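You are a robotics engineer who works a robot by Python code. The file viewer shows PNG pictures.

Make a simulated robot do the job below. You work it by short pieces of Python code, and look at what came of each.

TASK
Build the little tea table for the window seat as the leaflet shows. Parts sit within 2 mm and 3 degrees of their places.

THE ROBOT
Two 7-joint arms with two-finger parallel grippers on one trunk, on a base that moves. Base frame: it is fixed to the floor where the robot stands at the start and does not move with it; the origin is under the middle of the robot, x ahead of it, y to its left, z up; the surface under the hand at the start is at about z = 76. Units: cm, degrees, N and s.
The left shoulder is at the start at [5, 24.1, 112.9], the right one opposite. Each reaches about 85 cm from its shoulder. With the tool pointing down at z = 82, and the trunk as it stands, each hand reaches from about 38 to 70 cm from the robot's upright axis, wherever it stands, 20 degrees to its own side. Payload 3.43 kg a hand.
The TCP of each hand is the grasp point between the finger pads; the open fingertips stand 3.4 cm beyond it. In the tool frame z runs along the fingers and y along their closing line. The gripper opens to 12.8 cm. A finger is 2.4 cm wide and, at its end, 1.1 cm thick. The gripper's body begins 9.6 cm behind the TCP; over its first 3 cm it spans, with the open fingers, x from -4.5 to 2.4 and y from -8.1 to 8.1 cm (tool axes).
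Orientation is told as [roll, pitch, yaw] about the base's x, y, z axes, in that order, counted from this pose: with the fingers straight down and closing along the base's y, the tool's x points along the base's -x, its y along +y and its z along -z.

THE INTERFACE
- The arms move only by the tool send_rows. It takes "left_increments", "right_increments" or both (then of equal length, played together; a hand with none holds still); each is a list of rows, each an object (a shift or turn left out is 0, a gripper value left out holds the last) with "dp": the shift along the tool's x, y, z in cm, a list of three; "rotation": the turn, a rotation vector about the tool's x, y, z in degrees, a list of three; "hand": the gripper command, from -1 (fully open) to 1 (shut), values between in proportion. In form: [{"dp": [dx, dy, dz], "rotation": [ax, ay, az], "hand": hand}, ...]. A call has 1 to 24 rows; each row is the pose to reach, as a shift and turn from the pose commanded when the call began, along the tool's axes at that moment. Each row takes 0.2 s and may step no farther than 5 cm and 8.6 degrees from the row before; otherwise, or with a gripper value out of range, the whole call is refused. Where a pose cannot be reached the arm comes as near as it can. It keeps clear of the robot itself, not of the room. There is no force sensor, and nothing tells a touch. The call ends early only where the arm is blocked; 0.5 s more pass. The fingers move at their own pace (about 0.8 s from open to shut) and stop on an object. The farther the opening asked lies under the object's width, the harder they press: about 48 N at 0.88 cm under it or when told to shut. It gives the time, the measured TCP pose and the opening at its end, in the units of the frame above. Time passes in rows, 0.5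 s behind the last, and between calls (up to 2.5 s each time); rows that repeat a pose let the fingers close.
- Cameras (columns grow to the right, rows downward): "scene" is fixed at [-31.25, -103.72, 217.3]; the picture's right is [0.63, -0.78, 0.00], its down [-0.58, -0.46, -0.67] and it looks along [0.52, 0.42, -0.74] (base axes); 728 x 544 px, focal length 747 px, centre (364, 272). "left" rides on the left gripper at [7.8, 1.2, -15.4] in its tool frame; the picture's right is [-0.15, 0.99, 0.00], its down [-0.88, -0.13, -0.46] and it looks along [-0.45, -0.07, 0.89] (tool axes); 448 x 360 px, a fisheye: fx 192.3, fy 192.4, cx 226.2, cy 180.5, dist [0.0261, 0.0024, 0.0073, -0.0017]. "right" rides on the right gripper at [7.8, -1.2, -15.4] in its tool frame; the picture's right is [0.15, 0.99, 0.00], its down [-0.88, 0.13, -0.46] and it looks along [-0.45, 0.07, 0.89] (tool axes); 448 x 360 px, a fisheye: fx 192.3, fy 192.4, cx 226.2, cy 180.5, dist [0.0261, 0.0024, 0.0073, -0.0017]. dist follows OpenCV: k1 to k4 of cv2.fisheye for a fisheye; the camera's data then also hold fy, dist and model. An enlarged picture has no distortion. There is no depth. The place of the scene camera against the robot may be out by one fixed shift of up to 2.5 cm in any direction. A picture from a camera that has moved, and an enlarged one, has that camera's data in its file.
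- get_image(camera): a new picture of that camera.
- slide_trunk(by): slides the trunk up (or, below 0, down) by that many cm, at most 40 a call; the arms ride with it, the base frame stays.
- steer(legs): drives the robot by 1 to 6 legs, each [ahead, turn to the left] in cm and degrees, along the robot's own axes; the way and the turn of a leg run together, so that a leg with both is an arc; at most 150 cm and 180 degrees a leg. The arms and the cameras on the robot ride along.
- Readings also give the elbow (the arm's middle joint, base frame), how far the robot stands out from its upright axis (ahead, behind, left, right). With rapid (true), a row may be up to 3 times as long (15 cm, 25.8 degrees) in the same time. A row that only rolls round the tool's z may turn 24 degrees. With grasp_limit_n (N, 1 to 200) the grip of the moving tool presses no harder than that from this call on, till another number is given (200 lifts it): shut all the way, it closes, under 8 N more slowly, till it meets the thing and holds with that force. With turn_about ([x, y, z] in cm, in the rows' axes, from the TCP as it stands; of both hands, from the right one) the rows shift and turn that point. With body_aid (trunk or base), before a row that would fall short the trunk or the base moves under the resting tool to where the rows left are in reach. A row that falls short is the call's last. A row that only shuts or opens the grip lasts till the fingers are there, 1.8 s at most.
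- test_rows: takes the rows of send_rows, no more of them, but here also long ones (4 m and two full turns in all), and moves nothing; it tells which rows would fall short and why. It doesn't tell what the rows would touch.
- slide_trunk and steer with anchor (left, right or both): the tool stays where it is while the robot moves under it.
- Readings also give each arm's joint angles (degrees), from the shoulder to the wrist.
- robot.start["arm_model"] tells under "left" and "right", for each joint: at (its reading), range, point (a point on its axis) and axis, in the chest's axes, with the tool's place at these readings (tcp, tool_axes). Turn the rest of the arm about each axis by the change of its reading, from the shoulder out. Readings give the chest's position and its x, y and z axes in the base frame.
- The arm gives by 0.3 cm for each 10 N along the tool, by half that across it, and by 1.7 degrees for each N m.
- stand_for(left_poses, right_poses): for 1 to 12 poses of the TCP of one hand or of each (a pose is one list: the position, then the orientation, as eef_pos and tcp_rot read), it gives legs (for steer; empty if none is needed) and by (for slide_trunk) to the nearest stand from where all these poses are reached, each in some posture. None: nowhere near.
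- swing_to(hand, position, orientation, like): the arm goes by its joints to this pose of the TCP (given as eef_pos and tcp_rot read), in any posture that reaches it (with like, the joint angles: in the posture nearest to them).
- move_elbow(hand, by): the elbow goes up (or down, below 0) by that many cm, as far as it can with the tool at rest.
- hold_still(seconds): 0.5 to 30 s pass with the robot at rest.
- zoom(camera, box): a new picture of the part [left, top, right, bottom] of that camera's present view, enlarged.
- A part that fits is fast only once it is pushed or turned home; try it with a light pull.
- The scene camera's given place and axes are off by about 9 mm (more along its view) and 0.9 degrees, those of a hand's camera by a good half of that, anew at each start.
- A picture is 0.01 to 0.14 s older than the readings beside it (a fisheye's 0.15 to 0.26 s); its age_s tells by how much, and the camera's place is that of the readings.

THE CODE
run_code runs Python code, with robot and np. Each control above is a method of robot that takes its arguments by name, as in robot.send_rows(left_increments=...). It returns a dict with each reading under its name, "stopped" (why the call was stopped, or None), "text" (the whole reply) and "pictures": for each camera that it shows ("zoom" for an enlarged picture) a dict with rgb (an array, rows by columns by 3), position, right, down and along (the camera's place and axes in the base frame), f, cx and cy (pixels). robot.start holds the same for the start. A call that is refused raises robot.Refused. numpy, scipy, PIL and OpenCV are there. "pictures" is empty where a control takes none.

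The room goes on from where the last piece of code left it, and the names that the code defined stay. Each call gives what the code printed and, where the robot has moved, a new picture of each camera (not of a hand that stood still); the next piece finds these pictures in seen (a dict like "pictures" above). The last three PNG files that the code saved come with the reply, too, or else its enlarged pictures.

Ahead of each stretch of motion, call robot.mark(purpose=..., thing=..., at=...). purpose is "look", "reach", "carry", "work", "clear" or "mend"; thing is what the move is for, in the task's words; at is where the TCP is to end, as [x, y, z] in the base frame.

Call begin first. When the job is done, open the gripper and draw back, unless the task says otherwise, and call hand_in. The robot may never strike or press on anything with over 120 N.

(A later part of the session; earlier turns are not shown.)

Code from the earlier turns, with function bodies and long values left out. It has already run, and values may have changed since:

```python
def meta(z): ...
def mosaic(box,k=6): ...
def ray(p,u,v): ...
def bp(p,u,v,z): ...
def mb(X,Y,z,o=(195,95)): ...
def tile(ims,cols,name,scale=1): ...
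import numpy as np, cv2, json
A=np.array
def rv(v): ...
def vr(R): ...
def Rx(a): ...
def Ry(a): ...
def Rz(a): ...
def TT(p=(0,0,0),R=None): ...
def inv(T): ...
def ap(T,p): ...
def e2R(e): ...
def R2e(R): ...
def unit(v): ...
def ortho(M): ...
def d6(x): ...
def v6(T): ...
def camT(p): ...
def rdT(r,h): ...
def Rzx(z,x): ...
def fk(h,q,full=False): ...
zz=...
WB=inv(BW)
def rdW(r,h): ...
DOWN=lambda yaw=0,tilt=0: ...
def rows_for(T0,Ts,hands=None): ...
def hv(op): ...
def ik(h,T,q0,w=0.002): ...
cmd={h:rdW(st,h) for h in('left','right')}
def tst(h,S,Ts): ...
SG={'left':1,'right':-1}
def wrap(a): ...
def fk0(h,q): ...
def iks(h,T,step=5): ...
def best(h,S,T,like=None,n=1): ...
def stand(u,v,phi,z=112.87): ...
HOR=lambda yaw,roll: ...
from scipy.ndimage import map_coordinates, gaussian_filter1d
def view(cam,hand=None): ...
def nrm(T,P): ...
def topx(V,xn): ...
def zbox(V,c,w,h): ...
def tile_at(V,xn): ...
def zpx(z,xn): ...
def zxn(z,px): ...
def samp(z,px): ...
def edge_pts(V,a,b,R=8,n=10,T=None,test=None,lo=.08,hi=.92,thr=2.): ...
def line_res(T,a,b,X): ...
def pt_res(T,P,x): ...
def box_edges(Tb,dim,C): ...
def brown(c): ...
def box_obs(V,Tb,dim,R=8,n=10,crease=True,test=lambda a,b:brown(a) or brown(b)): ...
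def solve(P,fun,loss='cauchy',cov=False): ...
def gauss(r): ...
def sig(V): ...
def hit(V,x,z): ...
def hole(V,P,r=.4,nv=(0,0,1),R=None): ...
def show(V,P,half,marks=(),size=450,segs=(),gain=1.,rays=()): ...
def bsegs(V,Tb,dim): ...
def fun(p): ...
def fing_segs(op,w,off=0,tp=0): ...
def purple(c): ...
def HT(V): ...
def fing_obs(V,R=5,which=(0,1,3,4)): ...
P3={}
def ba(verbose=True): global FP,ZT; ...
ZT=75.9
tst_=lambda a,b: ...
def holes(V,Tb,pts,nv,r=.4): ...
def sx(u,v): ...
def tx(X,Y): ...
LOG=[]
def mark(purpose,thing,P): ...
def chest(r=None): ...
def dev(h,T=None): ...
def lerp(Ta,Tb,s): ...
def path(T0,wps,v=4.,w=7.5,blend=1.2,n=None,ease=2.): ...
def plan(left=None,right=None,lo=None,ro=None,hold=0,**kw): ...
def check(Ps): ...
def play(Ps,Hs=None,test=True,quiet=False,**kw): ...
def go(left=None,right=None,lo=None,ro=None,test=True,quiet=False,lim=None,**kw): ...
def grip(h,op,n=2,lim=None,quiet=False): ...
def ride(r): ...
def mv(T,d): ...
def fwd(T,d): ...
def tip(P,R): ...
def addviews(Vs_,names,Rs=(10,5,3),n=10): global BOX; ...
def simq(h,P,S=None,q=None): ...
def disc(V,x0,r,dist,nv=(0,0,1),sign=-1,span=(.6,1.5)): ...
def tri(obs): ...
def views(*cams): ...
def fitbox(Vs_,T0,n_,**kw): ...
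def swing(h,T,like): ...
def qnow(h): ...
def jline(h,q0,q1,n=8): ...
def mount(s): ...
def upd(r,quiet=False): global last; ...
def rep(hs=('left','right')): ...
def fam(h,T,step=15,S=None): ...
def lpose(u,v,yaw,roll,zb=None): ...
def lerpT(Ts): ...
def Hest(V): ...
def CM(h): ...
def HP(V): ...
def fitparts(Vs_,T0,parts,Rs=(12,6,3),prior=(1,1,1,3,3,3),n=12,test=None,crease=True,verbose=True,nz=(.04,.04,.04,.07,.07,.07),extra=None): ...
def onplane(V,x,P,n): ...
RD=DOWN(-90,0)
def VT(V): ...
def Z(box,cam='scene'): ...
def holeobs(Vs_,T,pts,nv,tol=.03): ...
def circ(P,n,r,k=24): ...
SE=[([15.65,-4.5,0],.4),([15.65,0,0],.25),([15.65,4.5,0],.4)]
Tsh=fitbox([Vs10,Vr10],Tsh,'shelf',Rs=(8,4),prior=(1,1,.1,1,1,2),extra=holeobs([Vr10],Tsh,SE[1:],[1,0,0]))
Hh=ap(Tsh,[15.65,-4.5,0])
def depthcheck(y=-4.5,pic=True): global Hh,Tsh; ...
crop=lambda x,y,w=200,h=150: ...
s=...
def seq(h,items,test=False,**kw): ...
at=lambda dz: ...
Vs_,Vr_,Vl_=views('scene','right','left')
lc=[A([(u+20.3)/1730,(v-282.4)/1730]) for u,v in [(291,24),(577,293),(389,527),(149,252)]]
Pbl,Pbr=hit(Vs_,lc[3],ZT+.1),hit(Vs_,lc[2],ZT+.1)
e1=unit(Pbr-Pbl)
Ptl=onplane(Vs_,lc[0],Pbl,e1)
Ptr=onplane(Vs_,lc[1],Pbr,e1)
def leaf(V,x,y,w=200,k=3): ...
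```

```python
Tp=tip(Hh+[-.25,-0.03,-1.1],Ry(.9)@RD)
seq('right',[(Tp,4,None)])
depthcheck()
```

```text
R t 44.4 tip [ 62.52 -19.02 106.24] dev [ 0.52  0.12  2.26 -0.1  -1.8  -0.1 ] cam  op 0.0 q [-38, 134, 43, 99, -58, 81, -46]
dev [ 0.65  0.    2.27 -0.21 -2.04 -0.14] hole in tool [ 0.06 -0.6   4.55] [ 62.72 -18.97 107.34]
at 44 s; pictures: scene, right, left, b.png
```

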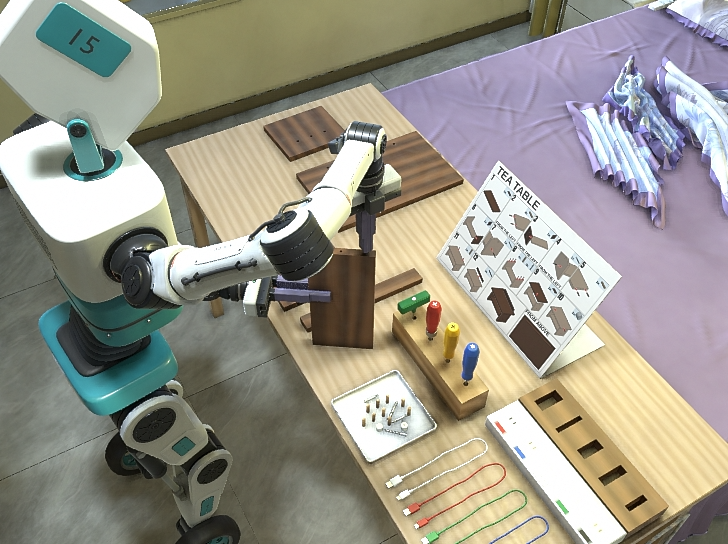

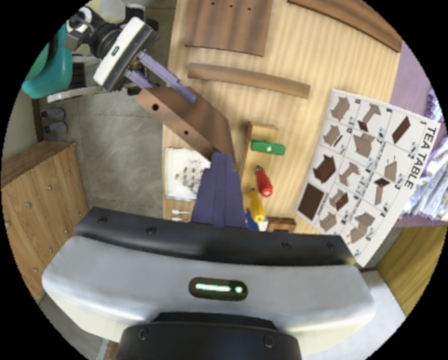

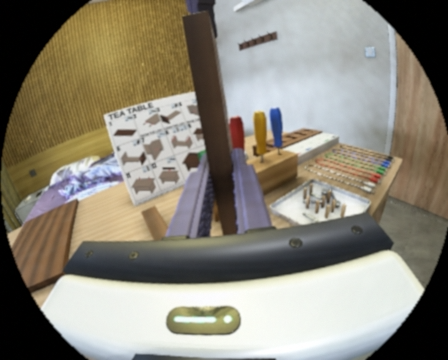

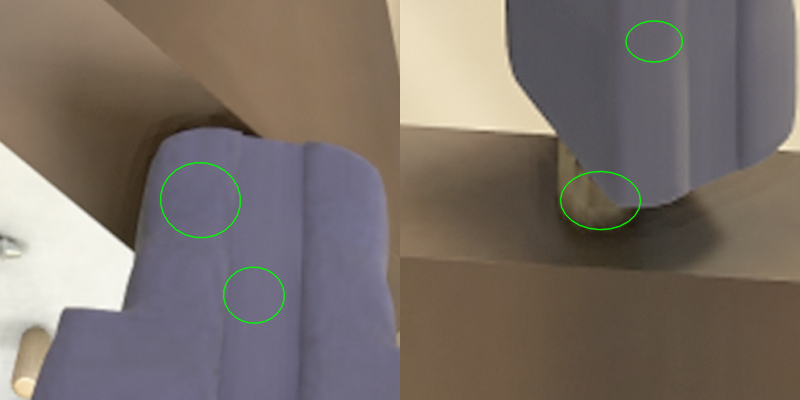

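```python
s='''
def jac(h,q,P=None):
    T0=fk0(h,q)[0];P0=ap(T0,[0,0,3.4]) if P is None else P;J=np.zeros((6,7))
    for i in range(7):
        d=np.zeros(7);d[i]=.01;D=fk0(h,q+d)[0]@inv(T0);J[:,i]=np.r_[ap(D,P0)-P0,np.radians(vr(D[:3,:3]))]/np.radians(.01)
    return J
def give(h,F,q=None,P=None,CJ=(1,1,1,1,0,0,0)):
    """shift (cm) and turn (deg) of the point P of the hand per cm of give along the force F"""
    C=chest();q=qnow(h) if q is None else q[:7];J=jac(h,q,None if P is None else ap(inv(C),P));f=C[:3,:3].T@unit(F)
    d=J@(A(CJ)*(J[:3].T@f));d/=d[:3]@f;return np.r_[C[:3,:3]@d[:3],np.degrees(C[:3,:3]@d[3:])]
'''
open('lib.py','a').write(s);exec(s)
for CJ in[(1,1,1,1,0,0,0),(1,1,2,2,0,0,0),(1,1,4,4,0,0,0)]:print(give('right',[0,0,1],CJ=CJ))
print([ (l['time_s'],l['right_joint angles']) for l,c in LOG[-6:]])
seq('right',[(at(2.6),5,None)])
Vs_,Vr_=views('scene','right')
Tsh=fitbox([Vs_,Vr_],Tsh,'shelf',Rs=(6,3),prior=(1,1,.1,1,1,2));Hh=ap(Tsh,[15.65,-4.5,0])
tile([show(Vs_,Hh+[0,0,.8],1.5,size=600,segs=circ(Hh,[0,0,1],.4)+circ(Hh+[0,0,1],[0,0,1],.28),gain=1.8)],1,'b.png')
```

```text
[ 0.49  0.28  1.    0.45 -1.43  0.08]
[ 0.56  0.38  1.    0.62 -1.44  0.07]
[ 0.62  0.47  1.    0.79 -1.45  0.07]
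[(35.3, [-36.0, 134.3, 43.6, 98.7, -56.0, 83.6, -46.5]), (36.4, [-36.9, 134.1, 42.9, 99.6, -57.1, 81.7, -46.2]), (37.8, [-37.5, 134.0, 42.4, 100.2, -57.9, 80.2, -45.9]), (38.9, [-37.9, 133.8, 42.1, 100.5, -58.1, 79.5, -45.9]), (43.3, [-37.4, 134.1, 43.2, 99.3, -57.8, 81.1, -45.7]), (44.4, [-38.0, 134.3, 42.9, 99.2, -58.1, 80.6, -45.8])]
R t 45.9 tip [ 62.72 -19.   109.94] dev [ 0.02  0.05 -0.05 -0.2   0.   -0.1 ] cam  op 0.0 q [-36, 135, 43, 98, -56, 83, -46]
fit [('scene', 54), ('right', 47)] in 90 med 0.42 pos [ 58.98 -16.46  91.69] d [-0.04 -0.02  0.    0.04 -0.08 -0.05] sd [0.02 0.03 0.05 0.03 0.03 0.07] [ 0.04  0.02 -0.08  0.05 -0.06 -0.01]
at 46 s; pictures: scene, right, left, b.png
```

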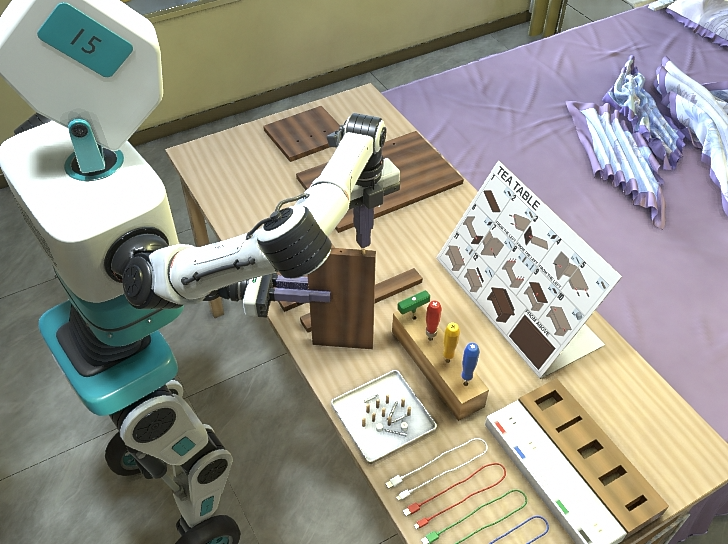

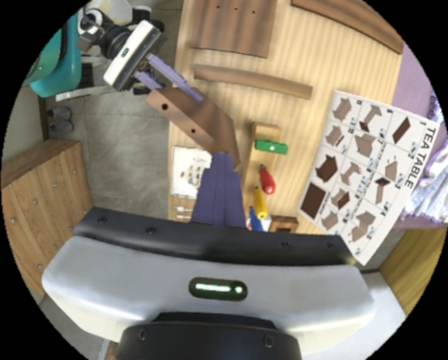

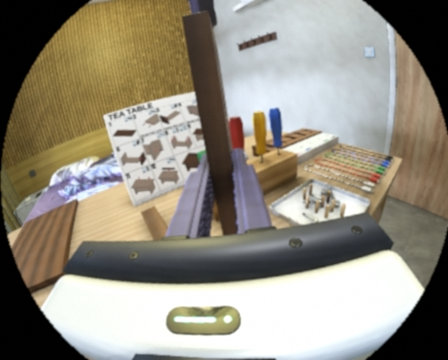

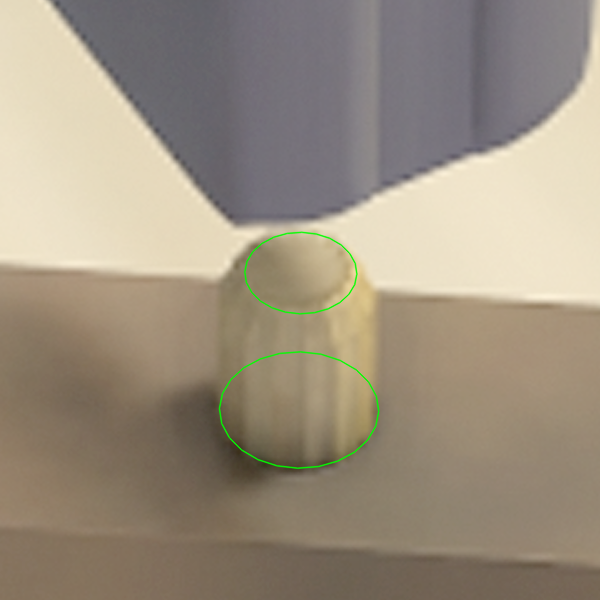

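```python
s='''
def held_dowel(V,ztop):
    """x of the held dowel in the tool frame, from its top face and its known height in the tool"""
    H=HP(V);P=ap(H,[0,0,ztop]);x0=nrm(VT(V),P);z=tile_at(V,x0);T=VT(V)
    best_=None
    for dx in np.arange(-.35,.351,.01):
        an=np.radians(np.r_[-50:51:10,130:231:10]);sc=0
        for r1,r2,w in((.25,.33,1),):
            a=samp(z,zpx(z,nrm(T,ap(H,np.c_[dx+r1*np.cos(an),r1*np.sin(an),np.full(len(an),ztop)]))));b=samp(z,zpx(z,nrm(T,ap(H,np.c_[dx+r2*np.cos(an),r2*np.sin(an),np.full(len(an),ztop)]))))
            d=np.linalg.norm(a-b,axis=1);sc=np.sqrt(d[:11].mean()*d[11:].mean())
        if best_ is None or sc>best_[0]:best_=(sc,dx)
    return best_[1]
def radial(h,P):
    d=A(P)-ap(chest(),[5,24.1*SG[h],0]);return unit([d[0],d[1],0])
def pressed(h,T,d,kl=.28,kr=.8):
    """pose to command so that the hand ends at T while it presses down with a give of d cm"""
    P=ap(T,[0,0,3.4]);e=radial(h,P);return tip(P-[0,0,d]-kl*d*e,rv(np.cross([0,0,1],e)*kr*d)@T[:3,:3])
def pick_dowel(k,R,via=()):
    P=P3[k];Tg=tip(P-[0,0,.9],R);mark('reach','dowel',Tg)
    go(right=list(via)+[mv(Tg,[0,0,4]),(Tg,1.3)],ro=1.6,quiet=True);grip('right',0)
    V,=views('right');H=HP(V);q=ap(inv(H),P);dx=held_dowel(V,q[2]);print('dowel top in tool: from map',q,'seen x',dx)
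    im=show(V,ap(H,[0,0,3.3]),1.5,size=400,segs=circ(ap(H,[dx,0,q[2]]),H[:3,2],.28),gain=1.8)
    return A([dx,0,q[2]+3.]),im
'''
open('lib.py','a').write(s);exec(s)
Dt,im0=pick_dowel('d8',RD,via=[mv(cmd['right'],[0,-5,1]),tip([58,-37,103],RD)])
Hh=ap(Tsh,[15.65,4.5,0]);Th=TT(Hh+[0,0,.7]-RD@Dt,RD)
mark('carry','dowel',tip(Hh+[0,0,.1],RD))
go(right=[mv(cmd['right'],[0,0,7]),tip([56,-34,104],RD),mv(Th,[0,-5,4]),(Th,2)])
Vs_,Vr_,Vl_=views('scene','right','left')
Tsh=fitbox([Vs_,Vr_,Vl_],Tsh,'shelf',Rs=(8,4),prior=(1,1,.1,1,1,2),extra=holeobs([Vs_,Vr_],Tsh,SE[1:],[1,0,0]))
Hh=ap(Tsh,[15.65,4.5,0]);Hr=HP(Vr_);e=ap(inv(Hr),Hh)-Dt;print(Hh,'hole from dowel tip',e)
sg=circ(Hh,Tsh[:3,0],.4)+circ(ap(Hr,Dt-[0,0,.12]),Hr[:3,2],.4)
tile([im0,show(Vr_,Hh,1.5,size=400,segs=sg,gain=1.5),show(Vs_,Hh,1.5,size=400,segs=sg,gain=1.5)],3,'b.png')
```

```text
R t 50.3 tip [ 57.13 -40.07  78.49] dev [-0.07  0.04 -0.31 -0.2   0.   -0.1 ] cam  op 0.63 q [-58, 108, 17, 97, -84, 47, -66]
dowel top in tool: from map [0.08 0.05 2.3 ] seen x 0.060000000000000386
R t 54.1 tip [ 55.28 -13.9  109.94] dev [-0.09  0.02  0.15 -0.1   0.   -0.1 ] cam  op 0.63 q [-28, 137, 43, 114, -51, 78, -33]
holes [('scene', [15.65, 0.0, 0.0]), ('scene', [15.65, 4.5, 0.0]), ('right', [15.65, 0.0, 0.0])]
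fit [('scene', 62), ('right', 49), ('left', 21)] in 122 med 0.39 pos [ 58.94 -16.42  91.65] d [-0.04  0.04 -0.04  0.03  0.04 -0.06] sd [0.01 0.02 0.03 0.03 0.02 0.05] [-0.04 -0.   -0.06  0.08 -0.12 -0.03] [-0.02  0.01  0.06 -0.   -0.02 -0.14]
[ 55.26 -13.8  107.3 ] hole from dowel tip [0.06 0.13 0.9 ]
at 54 s; pictures: scene, right, b.png
```

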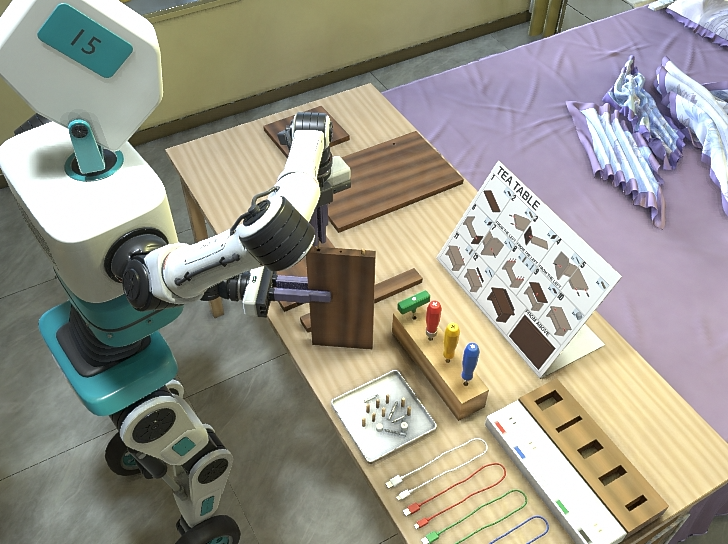

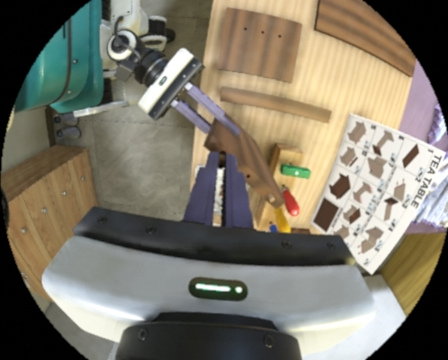

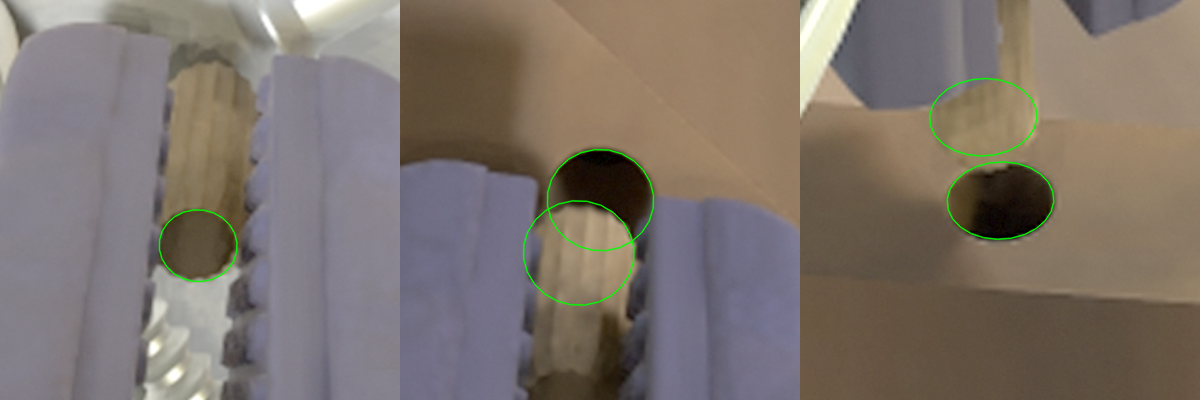

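```python
s='''
def drive_dowel(Hh,e,Dt,out=1.0,depth=.9,d=2.6,R=None):
    """e: hole from the dowel's tip (tool axes)"""
    T0=cmd['right']@TT((e[0],e[1],0));Tin=fwd(T0,e[2]+depth);R=T0[:3,:3]
    mark('work','dowel',tip(Hh+[0,0,out],R))
    seq('right',[(fwd(T0,e[2]-.35),2,None),(fwd(T0,e[2]+.15),2,None),(pressed('right',Tin,1.1*depth),4,None)])
    dz=dev('right')[2]
    if dz>1.1*depth+.55:raise RuntimeError('did not enter')
    top=fwd(T0@TT((Dt[0],0,0)),e[2]+Dt[2]-3.4);ab=lambda z:mv(top,[0,0,z])     # fingertips z above the board
    seq('right',[(Tin,2,None),(None,2,1.5),(ab(3-depth+.7),2,None),(None,3,0),(ab(3-depth),1,None),(pressed('right',ab(out+.1),d),7,None)])
    return ab
'''
open('lib.py','a').write(s);exec(s)
ab=drive_dowel(Hh,A([.10,.13,.83]),A([.02,0,5.37]))
depthcheck(4.5)
```

```text
R t 56.1 tip [ 55.14 -13.85 107.22] dev [ 0.14  0.1   1.16 -0.17 -1.38 -0.2 ] cam  op 0.64 q [-30, 137, 42, 116, -53, 76, -32]
R t 60.9 tip [ 54.69 -13.9  105.64] dev [ 0.24  0.01  1.74  0.24 -1.65  0.1 ] cam  op 0.0 q [-31, 137, 42, 116, -54, 75, -32]
dev [ 0.22  0.12  1.77  0.   -1.65  0.07] hole in tool [0.06 0.22 3.45] [ 55.23 -13.72 107.36]
at 61 s; pictures: scene, right, left, b.png
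```

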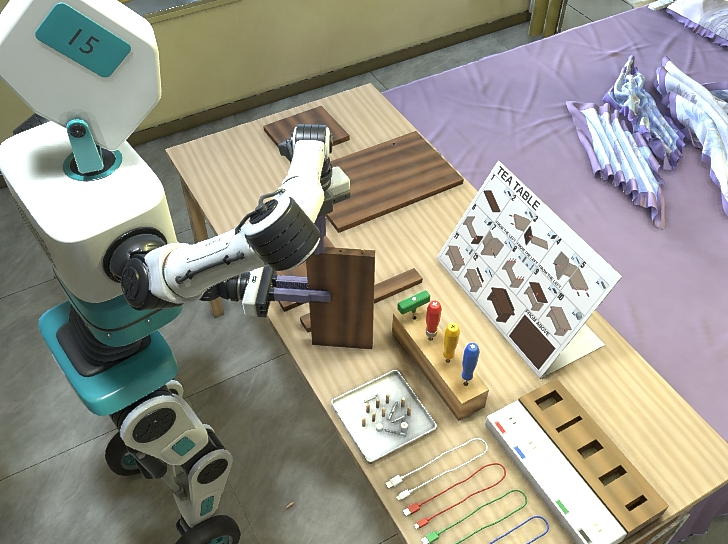

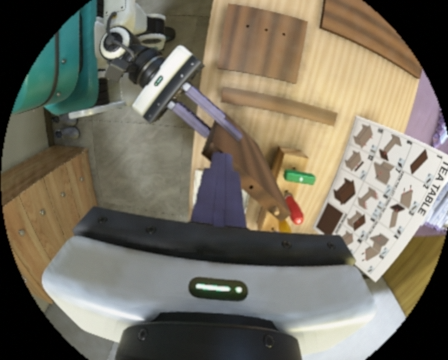

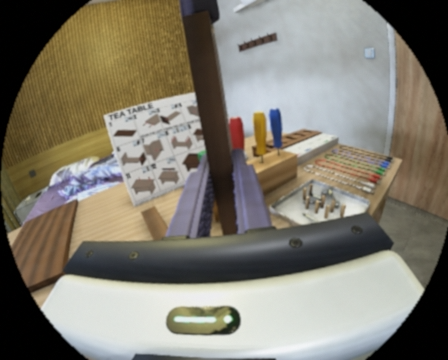

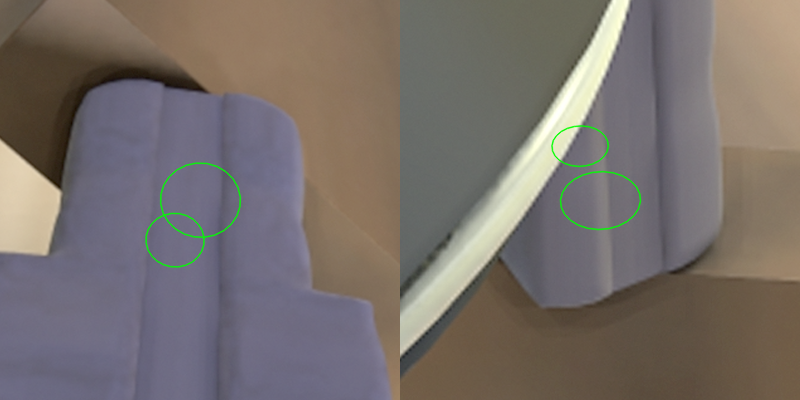

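```python
mark('mend','dowel',ab(4))
seq('right',[(ab(4),5,1.6)])
Vs_,Vr_,Vl_=views('scene','right','left')
Pf=hit(Vs_,sx(290.5,504.5),.4);print('floor dowel',Pf,'in robot frame',ap(inv(chest()),Pf))
Tsh=fitbox([Vs_,Vr_,Vl_],Tsh,'shelf',Rs=(8,4),prior=(1,1,.1,1,1,2),extra=holeobs([Vs_,Vr_],Tsh,SE[1:],[1,0,0]));print(Tsh[:3,0])
Hh=ap(Tsh,[15.65,4.5,0])
tile([show(Vs_,Pf,8,size=500,gain=1.5),show(Vr_,Hh,2,size=500,gain=2),show(Vs_,ap(Tsh,[15.65,0,0]),7,size=500,gain=1.5)],3,'b.png')
```

```text
R t 62.4 tip [ 55.41 -13.78 111.14] dev [-0.14 -0.01 -0.14  0.   -0.1   0.1 ] cam  op 1.59 q [-28, 137, 44, 113, -50, 80, -34]
floor dowel [ 42.15 -12.28   0.4 ] in robot frame [  25.4   -19.61 -121.57]
holes [('scene', [15.65, 0.0, 0.0]), ('scene', [15.65, 4.5, 0.0]), ('right', [15.65, 4.5, 0.0])]
fit [('scene', 68), ('right', 50), ('left', 23)] in 131 med 0.33 pos [ 58.89 -16.45  91.7 ] d [-0.01 -0.06 -0.03  0.21  0.01 -0.02] sd [0.01 0.02 0.03 0.02 0.02 0.05] [-0.04  0.03 -0.05  0.02 -0.06 -0.  ] [ 0.03 -0.04  0.04  0.02 -0.01 -0.15]
[0. 0. 1.]
at 62 s; pictures: scene, right, left, b.png
```

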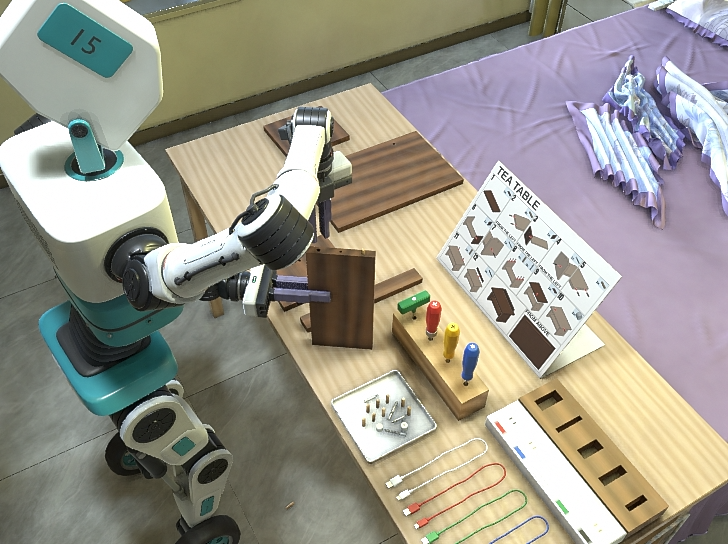

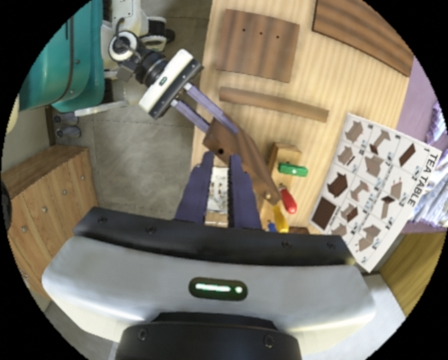

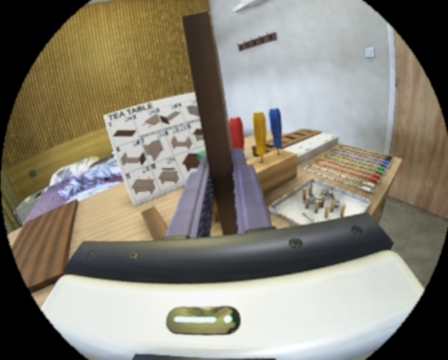

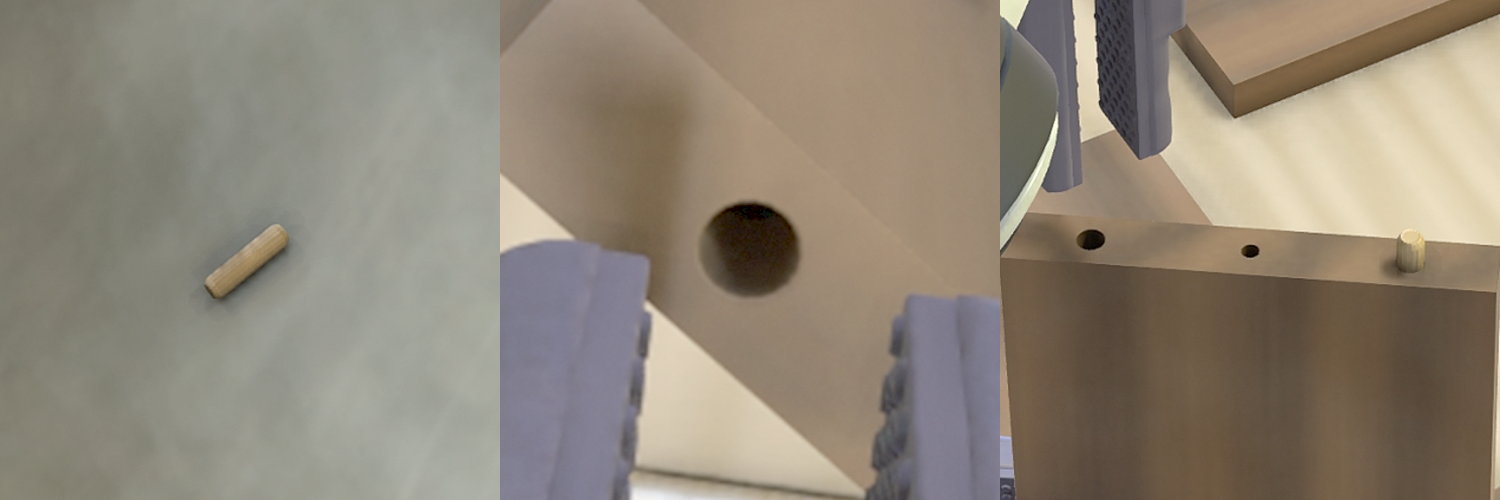

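```python
Dt,im0=pick_dowel('d5',RD,via=[mv(cmd['right'],[0,-6,0]),tip([56.5,-35,103],RD)])
RI=DOWN(-170,0);Th=TT(Hh+[0,0,.6]-RI@Dt,RI)
mark('carry','dowel',tip(Hh+[0,0,.1],RI))
go(right=[mv(cmd['right'],[0,0,7]),tip([56,-34,104],DOWN(-120,0)),mv(Th,[0,-5,4]),(Th,2)])
s='''
def aim(q,nv,Dt,r=.4,half=1.3,extra_im=(),holes_=None,chamfer=.12):
    """refits the shelf and shows the held pin over the hole q"""
    global Tsh,Vs_,Vr_,Vl_
    Vs_,Vr_,Vl_=views('scene','right','left')
    Tsh=fitbox([Vs_,Vr_,Vl_],Tsh,'shelf',Rs=(6,3),prior=(1,1,.1,1,1,2),extra=holeobs([Vs_,Vr_],Tsh,holes_,nv))
    Hh=ap(Tsh,q);Hr=HP(Vr_);e=ap(inv(Hr),Hh)-Dt;print(Hh,'hole from tip',e,'hand-cmd',dev('right',Hr))
    sg=circ(Hh,Tsh[:3,:3]@nv,r)+circ(ap(Hr,Dt-[0,0,chamfer]),Hr[:3,2],.4)+circ(ap(Hr,Dt-[0,0,3]),Hr[:3,2],.28)
    tile(list(extra_im)+[show(Vr_,Hh+[0,0,.6],half,size=500,segs=sg,gain=1.6),show(Vs_,Hh+[0,0,.4],half,size=500,segs=sg,gain=1.6)],3,'b.png')
    return Hh,e
'''
open('lib.py','a').write(s);exec(s)
Hh,e=aim([15.65,4.5,0],[1,0,0],Dt,extra_im=[im0],holes_=SE[1:])
```

```text
R t 66.8 tip [ 57.17 -37.68  78.46] dev [-0.07  0.07 -0.    0.   -0.1  -0.  ] cam  op 0.61 q [-58, 112, 15, 100, -83, 44, -61]
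dowel top in tool: from map [ 0.01 -0.01  2.48] seen x -0.009999999999999676
R t 70.9 tip [ 55.23 -13.83 110.02] dev [-0.01  0.15  0.08 -0.08 -0.12  0.1 ] cam  op 0.61 q [-28, 137, 43, 114, -51, 78, 47]
holes [('scene', [15.65, 0.0, 0.0]), ('scene', [15.65, 4.5, 0.0]), ('right', [15.65, 0.0, 0.0])]
fit [('scene', 66), ('right', 22), ('left', 23)] in 103 med 0.49 pos [ 58.9  -16.4   91.66] d [ 0.    0.05 -0.04  0.    0.02 -0.06] sd [0.02 0.03 0.04 0.03 0.02 0.06] [-0.1   0.07 -0.04 -0.11  0.01 -0.03] [-0.03 -0.05  0.05  0.04 -0.01 -0.14]
[ 55.23 -13.78 107.31] hole from tip [0.17 0.02 0.78] hand-cmd [-0.18  0.05  0.14 -0.16 -0.14 -0.01]
at 71 s; pictures: scene, right, b.png
```

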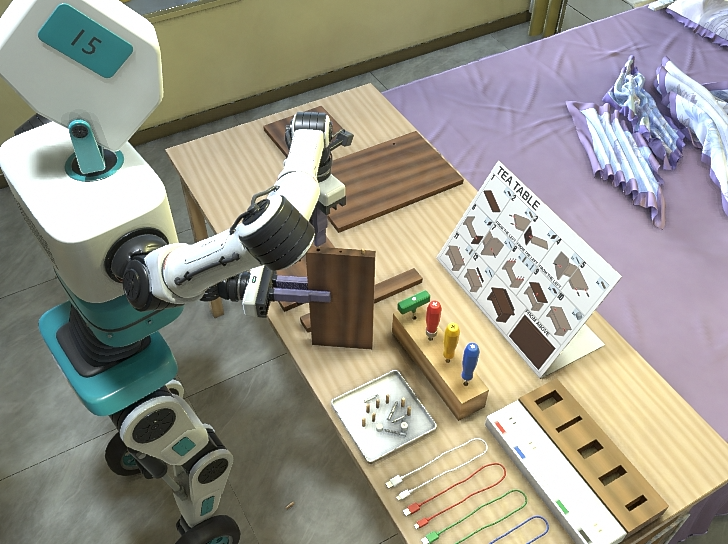

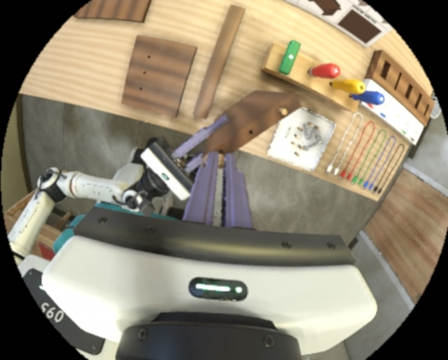

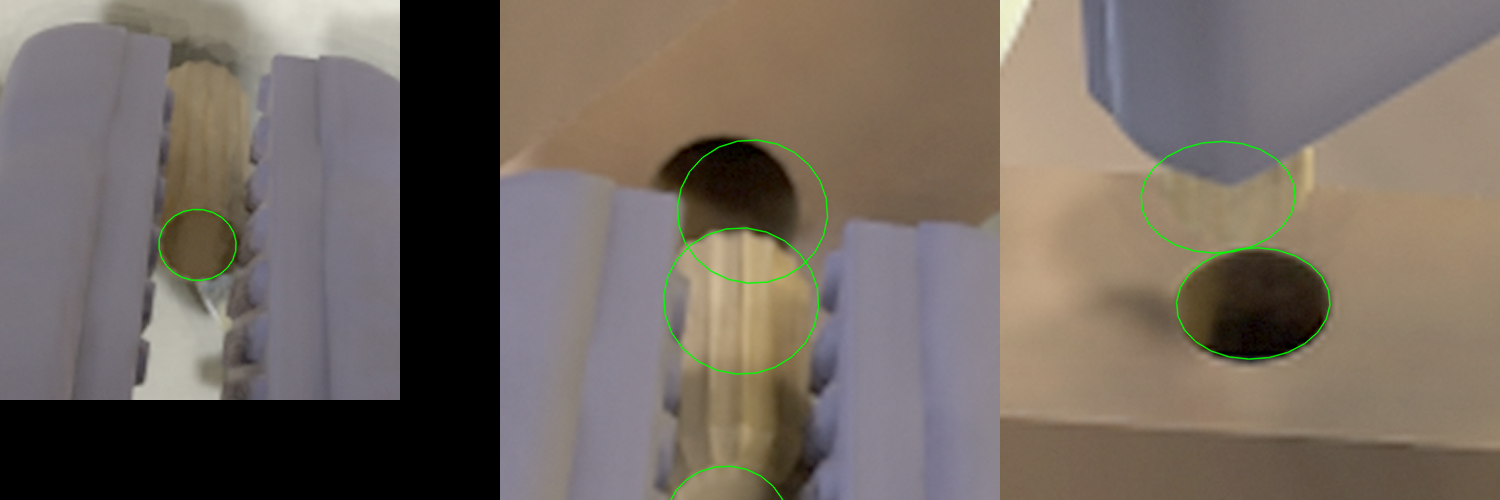

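```python
s='''
def rim(V,P,nv,r,span=.4,cap=25,arc=None):
    """point in the plane through P where a dark hole of radius r fits best; copes with part of the rim hidden"""
    T=VT(V);z=tile_at(V,nrm(T,P));nv=unit(nv);e1=T[:3,3]-P;e1=unit(e1-nv*(e1@nv));e2=np.cross(nv,e1)
    g=cv2.GaussianBlur(z['rgb'].astype(np.float32),(0,0),.7);pur=(g[...,2]>g[...,1]*1.03).astype(np.float32);g=g.mean(2)
    an=np.radians(np.arange(-180,180,6) if arc is None else np.arange(-arc,arc+1,5));D=np.cos(an)[:,None]*e1+np.sin(an)[:,None]*e2
    c=A(P,float);w=max(.03,1.6*ap(inv(T),P)[2]/z['f'])
    for sp,st_ in((span,.02),(.03,.004)):
        k=np.arange(-sp,sp+1e-6,st_);C=c+k[:,None,None]*e1+k[None,:,None]*e2
        def f(rr,im):
            px=zpx(z,nrm(T,C[:,:,None,:]+rr*D));return map_coordinates(im,[px[...,1],px[...,0]],order=1,mode='nearest')
        a,b=f(r-w,g),f(r+w,g);sc=(np.tanh((b-a)/(a+b+20)*3)*(1-f(r+w,pur))*(1-f(r-w,pur))).mean(-1)
        i,j=np.unravel_index(sc.argmax(),sc.shape);c=C[i,j]
    rim.sc=sc.max();return c
def aim2(Hh,nv,Dt,r=.4,half=1.3,extra_im=(),rp=.4,chamfer=.12,h='right',pic=True):
    global Vs_,Vr_
    Vs_,Vr_=views('scene',h);Hr=HP(Vr_)
    Pr=rim(Vr_,Hh,nv,r);s1=rim.sc;Ps=rim(Vs_,Hh,nv,r);s2=rim.sc
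    e=ap(inv(Hr),Pr)-Dt;print('hole from tip',e,'score',round(s1,2),round(s2,2),'scene hole',Ps,'hand hole',Pr,'hand-cmd',dev(h,Hr))
    pin_=lambda d:circ(ap(Hr,Dt-[0,0,chamfer])+d,Hr[:3,2],rp)
    if pic:tile(list(extra_im)+[show(Vr_,Hh+A(nv)*.5,half,size=450,segs=circ(Pr,nv,r)+pin_(0),gain=1.6),show(Vs_,Hh+A(nv)*.4,half,size=450,segs=circ(Ps,nv,r)+pin_(Ps-Pr),gain=1.6)],2+len(extra_im),'b.png')
    return e
'''
open('lib.py','a').write(s);exec(s)
UP=A([0,0,1.])
e=aim2(Hh,UP,Dt);print(e)
seq('right',[(cmd['right']@TT((e[0],e[1],e[2]-.25)),3,None)])
import shutil;shutil.copy('b.png','a.png')
e=aim2(Hh,UP,Dt)
```

```text
hole from tip [ 0.19 -0.14  0.74] score 0.47 0.9 scene hole [ 55.24 -13.79 107.31] hand hole [ 55.31 -13.54 107.31] hand-cmd [-0.09  0.14  0.1  -0.05 -0.11 -0.04]
[ 0.19 -0.14  0.74]
R t 71.8 tip [ 55.39 -13.67 109.53] dev [-0.13  0.08  0.06 -0.06 -0.21  0.1 ] cam  op 0.61 q [-29, 138, 43, 114, -51, 77, 47]
hole from tip [-0.48  0.6   0.15] score 0.1 0.9 scene hole [ 55.22 -13.8  107.31] hand hole [ 54.92 -14.27 107.31] hand-cmd [-0.11  0.08  0.   -0.06 -0.18 -0.  ]
at 72 s; pictures: scene, right, a.png, b.png
```

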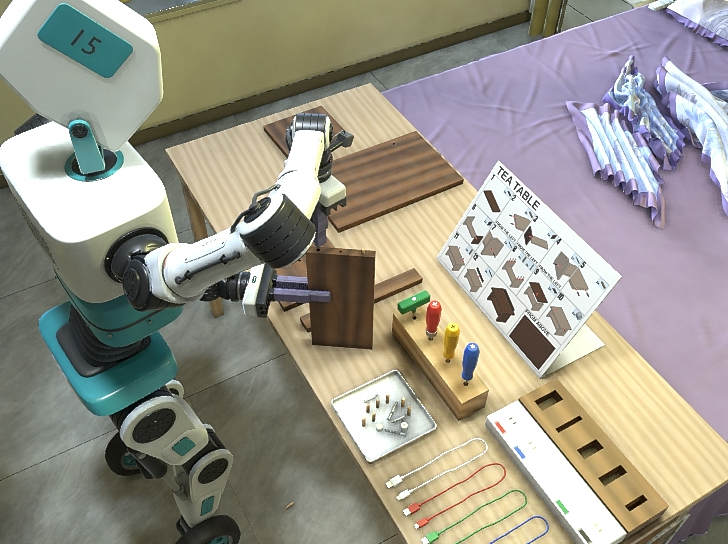

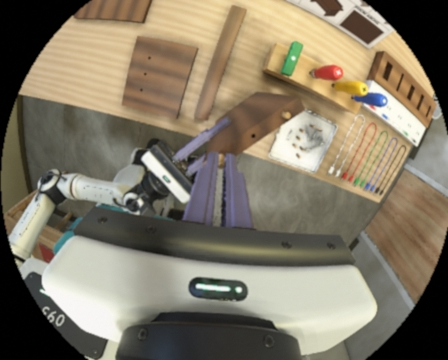

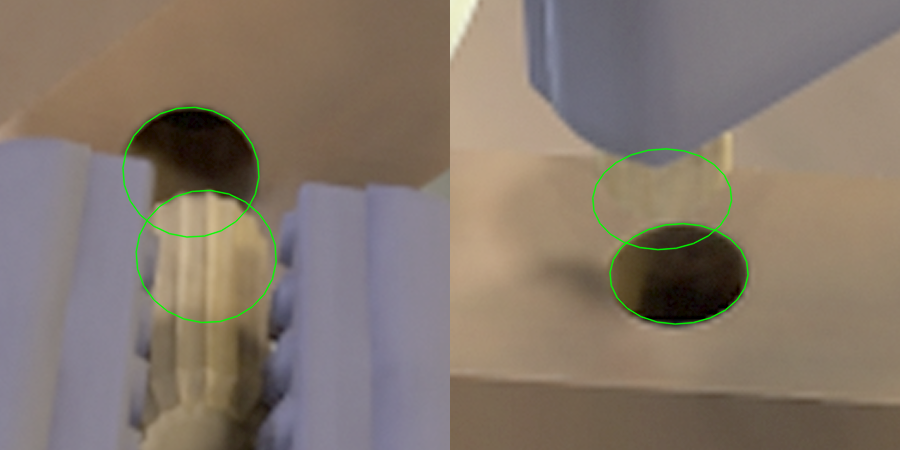

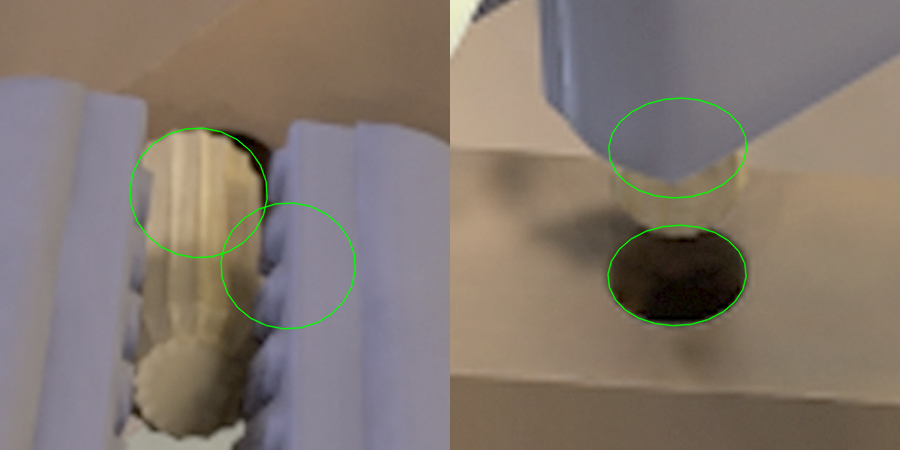

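```python
s='''
def still(t=.6):
    upd(robot.hold_still(seconds=t))
'''
open('lib.py','a').write(s);exec(s)
still(.6);rep(['right'])
Vs_,Vr_=views('scene','right');Hr=HP(Vr_);print(dev('right',Hr),ap(inv(Hr),Hh)-Dt)
sg=circ(Hh,UP,.4)+circ(ap(Hr,Dt-[0,0,.12]),Hr[:3,2],.4)
tile([show(Vr_,Hh+[0,0,.5],1.3,size=450,segs=sg,gain=1.6),show(Vs_,Hh+[0,0,.4],1.3,size=450,segs=sg+circ(ap(Hr,Dt),Hr[:3,2],.28),gain=1.6)],2,'b.png')
```

```text
R t 72.4 tip [ 55.39 -13.67 109.53] dev [-0.13  0.07  0.07 -0.06 -0.21  0.1 ] cam  op 0.61 q [-29, 138, 43, 114, -51, 77, 47]
[-0.12  0.07  0.01 -0.05 -0.19  0.  ] [-0.08  0.17  0.16]
at 72 s; pictures: scene, b.png
```

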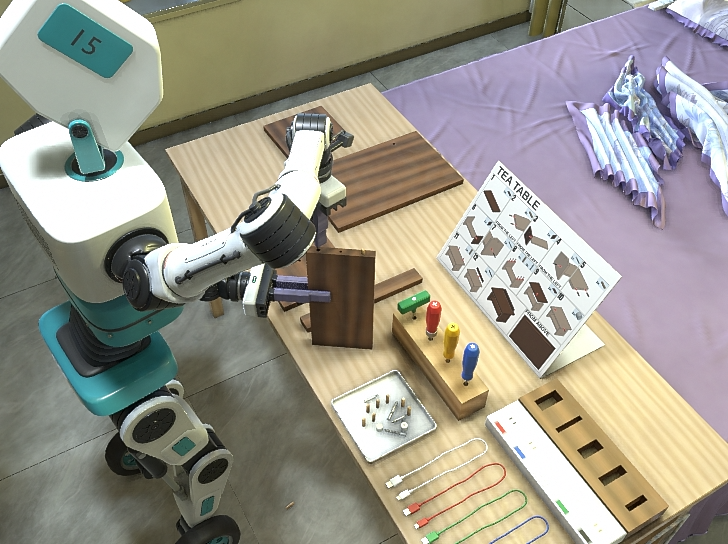

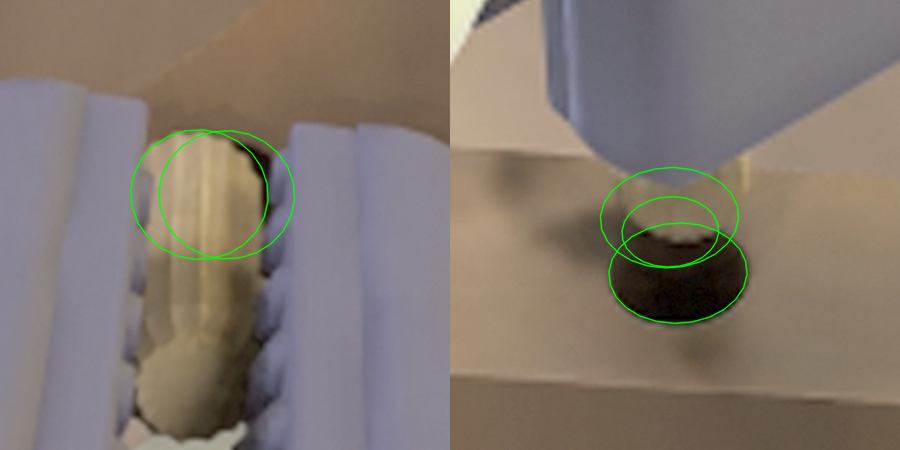

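```python
T0=cmd['right']@TT((-.13,.14,0))
mark('work','dowel',fwd(T0,2))
seq('right',[(T0,2,None),(fwd(T0,.45),2,None),(fwd(T0,.3+1.0),3,None),(None,1,None)])
def peek(Hh,half=1.5,h='right',extra=()):
    global Vs_,Vr_
    Vs_,Vr_=views('scene',h);Hr=HP(Vr_);q=ap(inv(Hr),Hh);print('hand-cmd',dev(h,Hr),'hole in tool',q)
    sg=circ(Hh,UP,.4)+circ(ap(Hr,Dt-[0,0,3]),Hr[:3,2],.28)+list(extra)
    tile([show(Vr_,Hh+[0,0,.6],half,size=450,segs=sg,gain=1.8),show(Vs_,Hh+[0,0,.6],half,size=450,segs=sg,gain=1.6)],2,'b.png')
peek(Hh)
```

```text
R t 74.2 tip [ 55.29 -13.83 108.23] dev [-0.05  0.18  0.34 -0.24 -0.35 -0.  ] cam  op 0.61 q [-30, 137, 43, 116, -53, 76, 48]
hand-cmd [-0.07  0.09  0.35 -0.21 -0.27  0.03] hole in tool [-0.01  0.03  4.67]
at 74 s; pictures: scene, right, b.png
```

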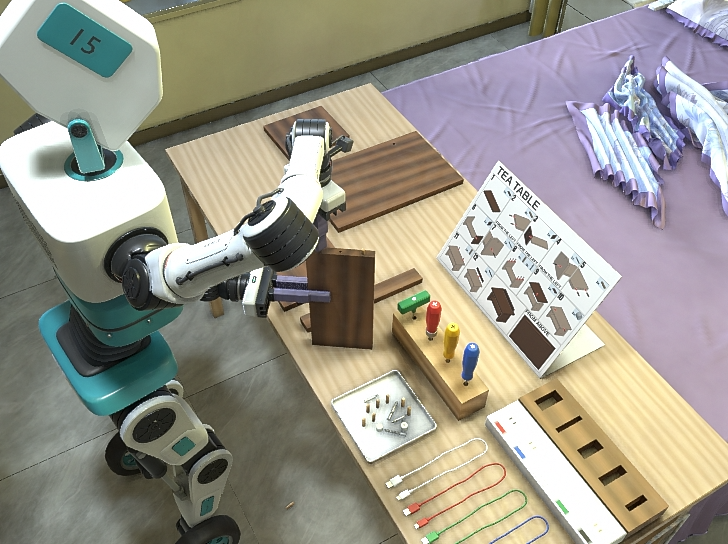

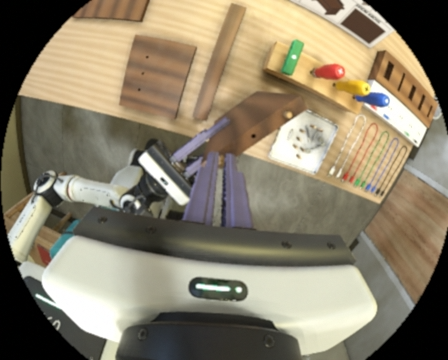

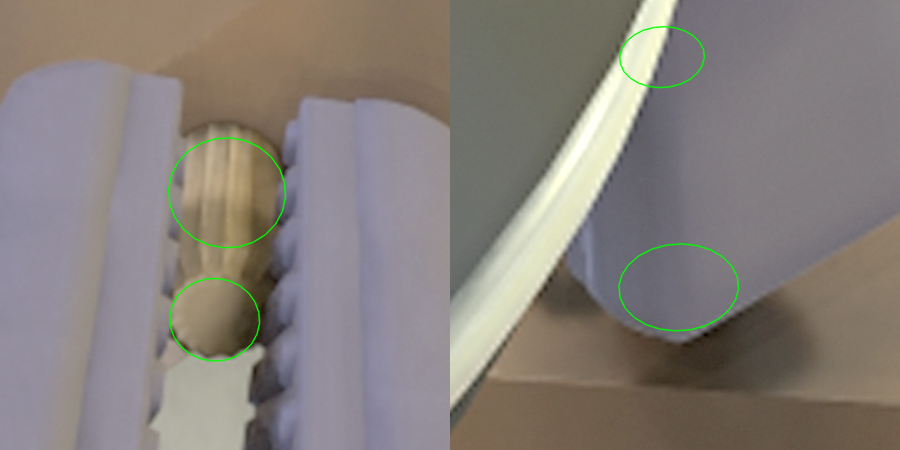

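```python
Tin=fwd(T0,.3+1.55)
seq('right',[(pressed('right',Tin,1.2,kl=.1,kr=.5),4,None),(None,1,None)])
peek(Hh)
```

```text
R t 75.4 tip [ 55.17 -13.85 106.48] dev [ 0.04  0.18  1.21  0.15 -0.89  0.2 ] cam  op 0.6 q [-31, 136, 42, 116, -54, 75, 48]
hand-cmd [-0.02  0.17  1.19  0.18 -0.86  0.12] hole in tool [0.01 0.12 3.77]
at 75 s; pictures: scene, right, left, b.png
```

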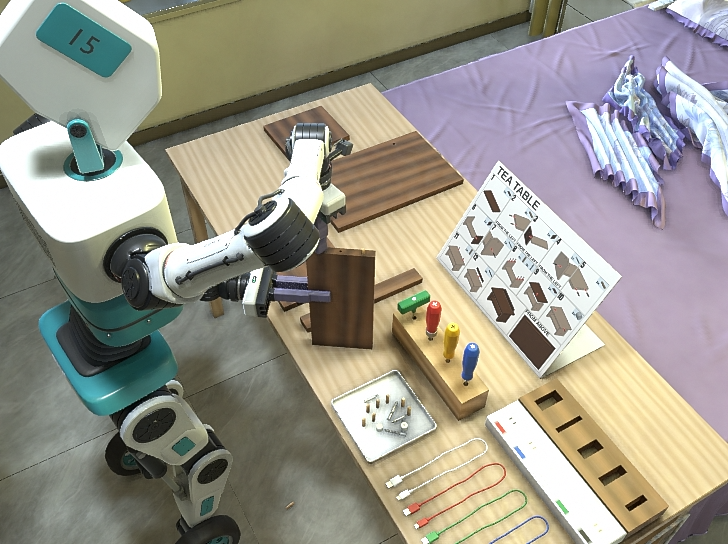

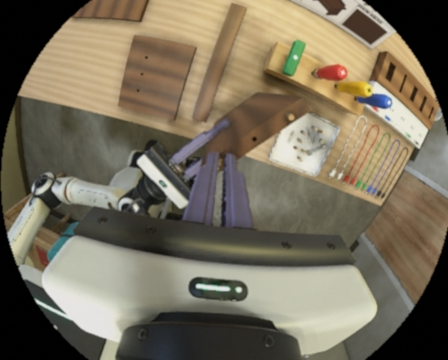

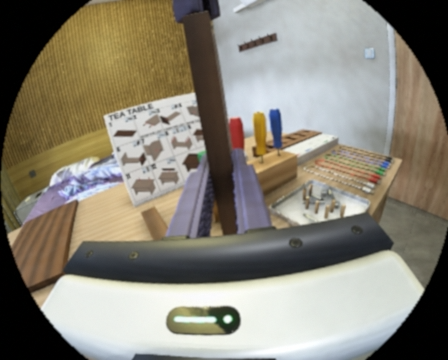

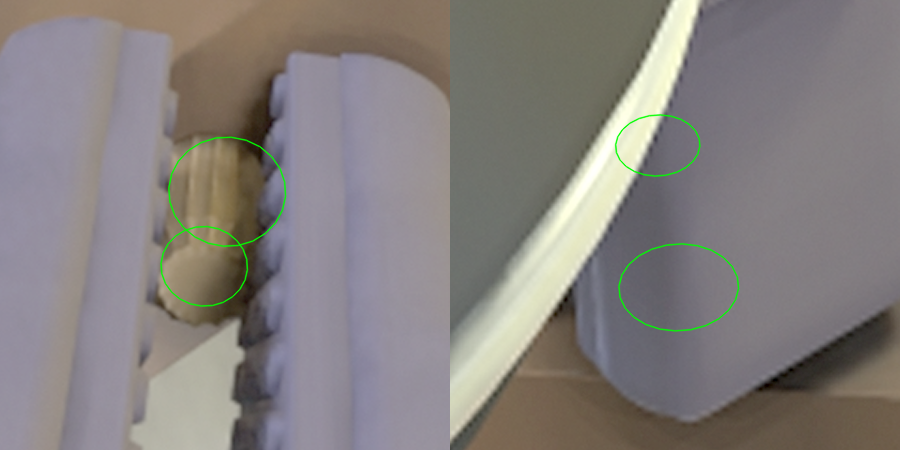

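```python
top=tip(Hh+[.06,-.06,0],RI);ab=lambda z:mv(top,[0,0,z])
seq('right',[(ab(.4),2,None),(None,1,1.5),(ab(2.4),2,None),(None,1,0),(ab(1.6),1,None),(pressed('right',ab(1.1),2.6,kl=.15,kr=.7),7,None),(None,1,None)])
peek(Hh)
```

```text
R t 79.4 tip [ 54.91 -13.91 105.81] dev [ 0.31  0.39  2.67  0.43 -1.98 -0.1 ] cam  op 0.01 q [-30, 137, 42, 115, -53, 75, 47]
hand-cmd [ 0.28  0.33  2.58  0.44 -1.92 -0.15] hole in tool [-0.11  0.22  4.48]
at 79 s; pictures: scene, right, left, b.png
```

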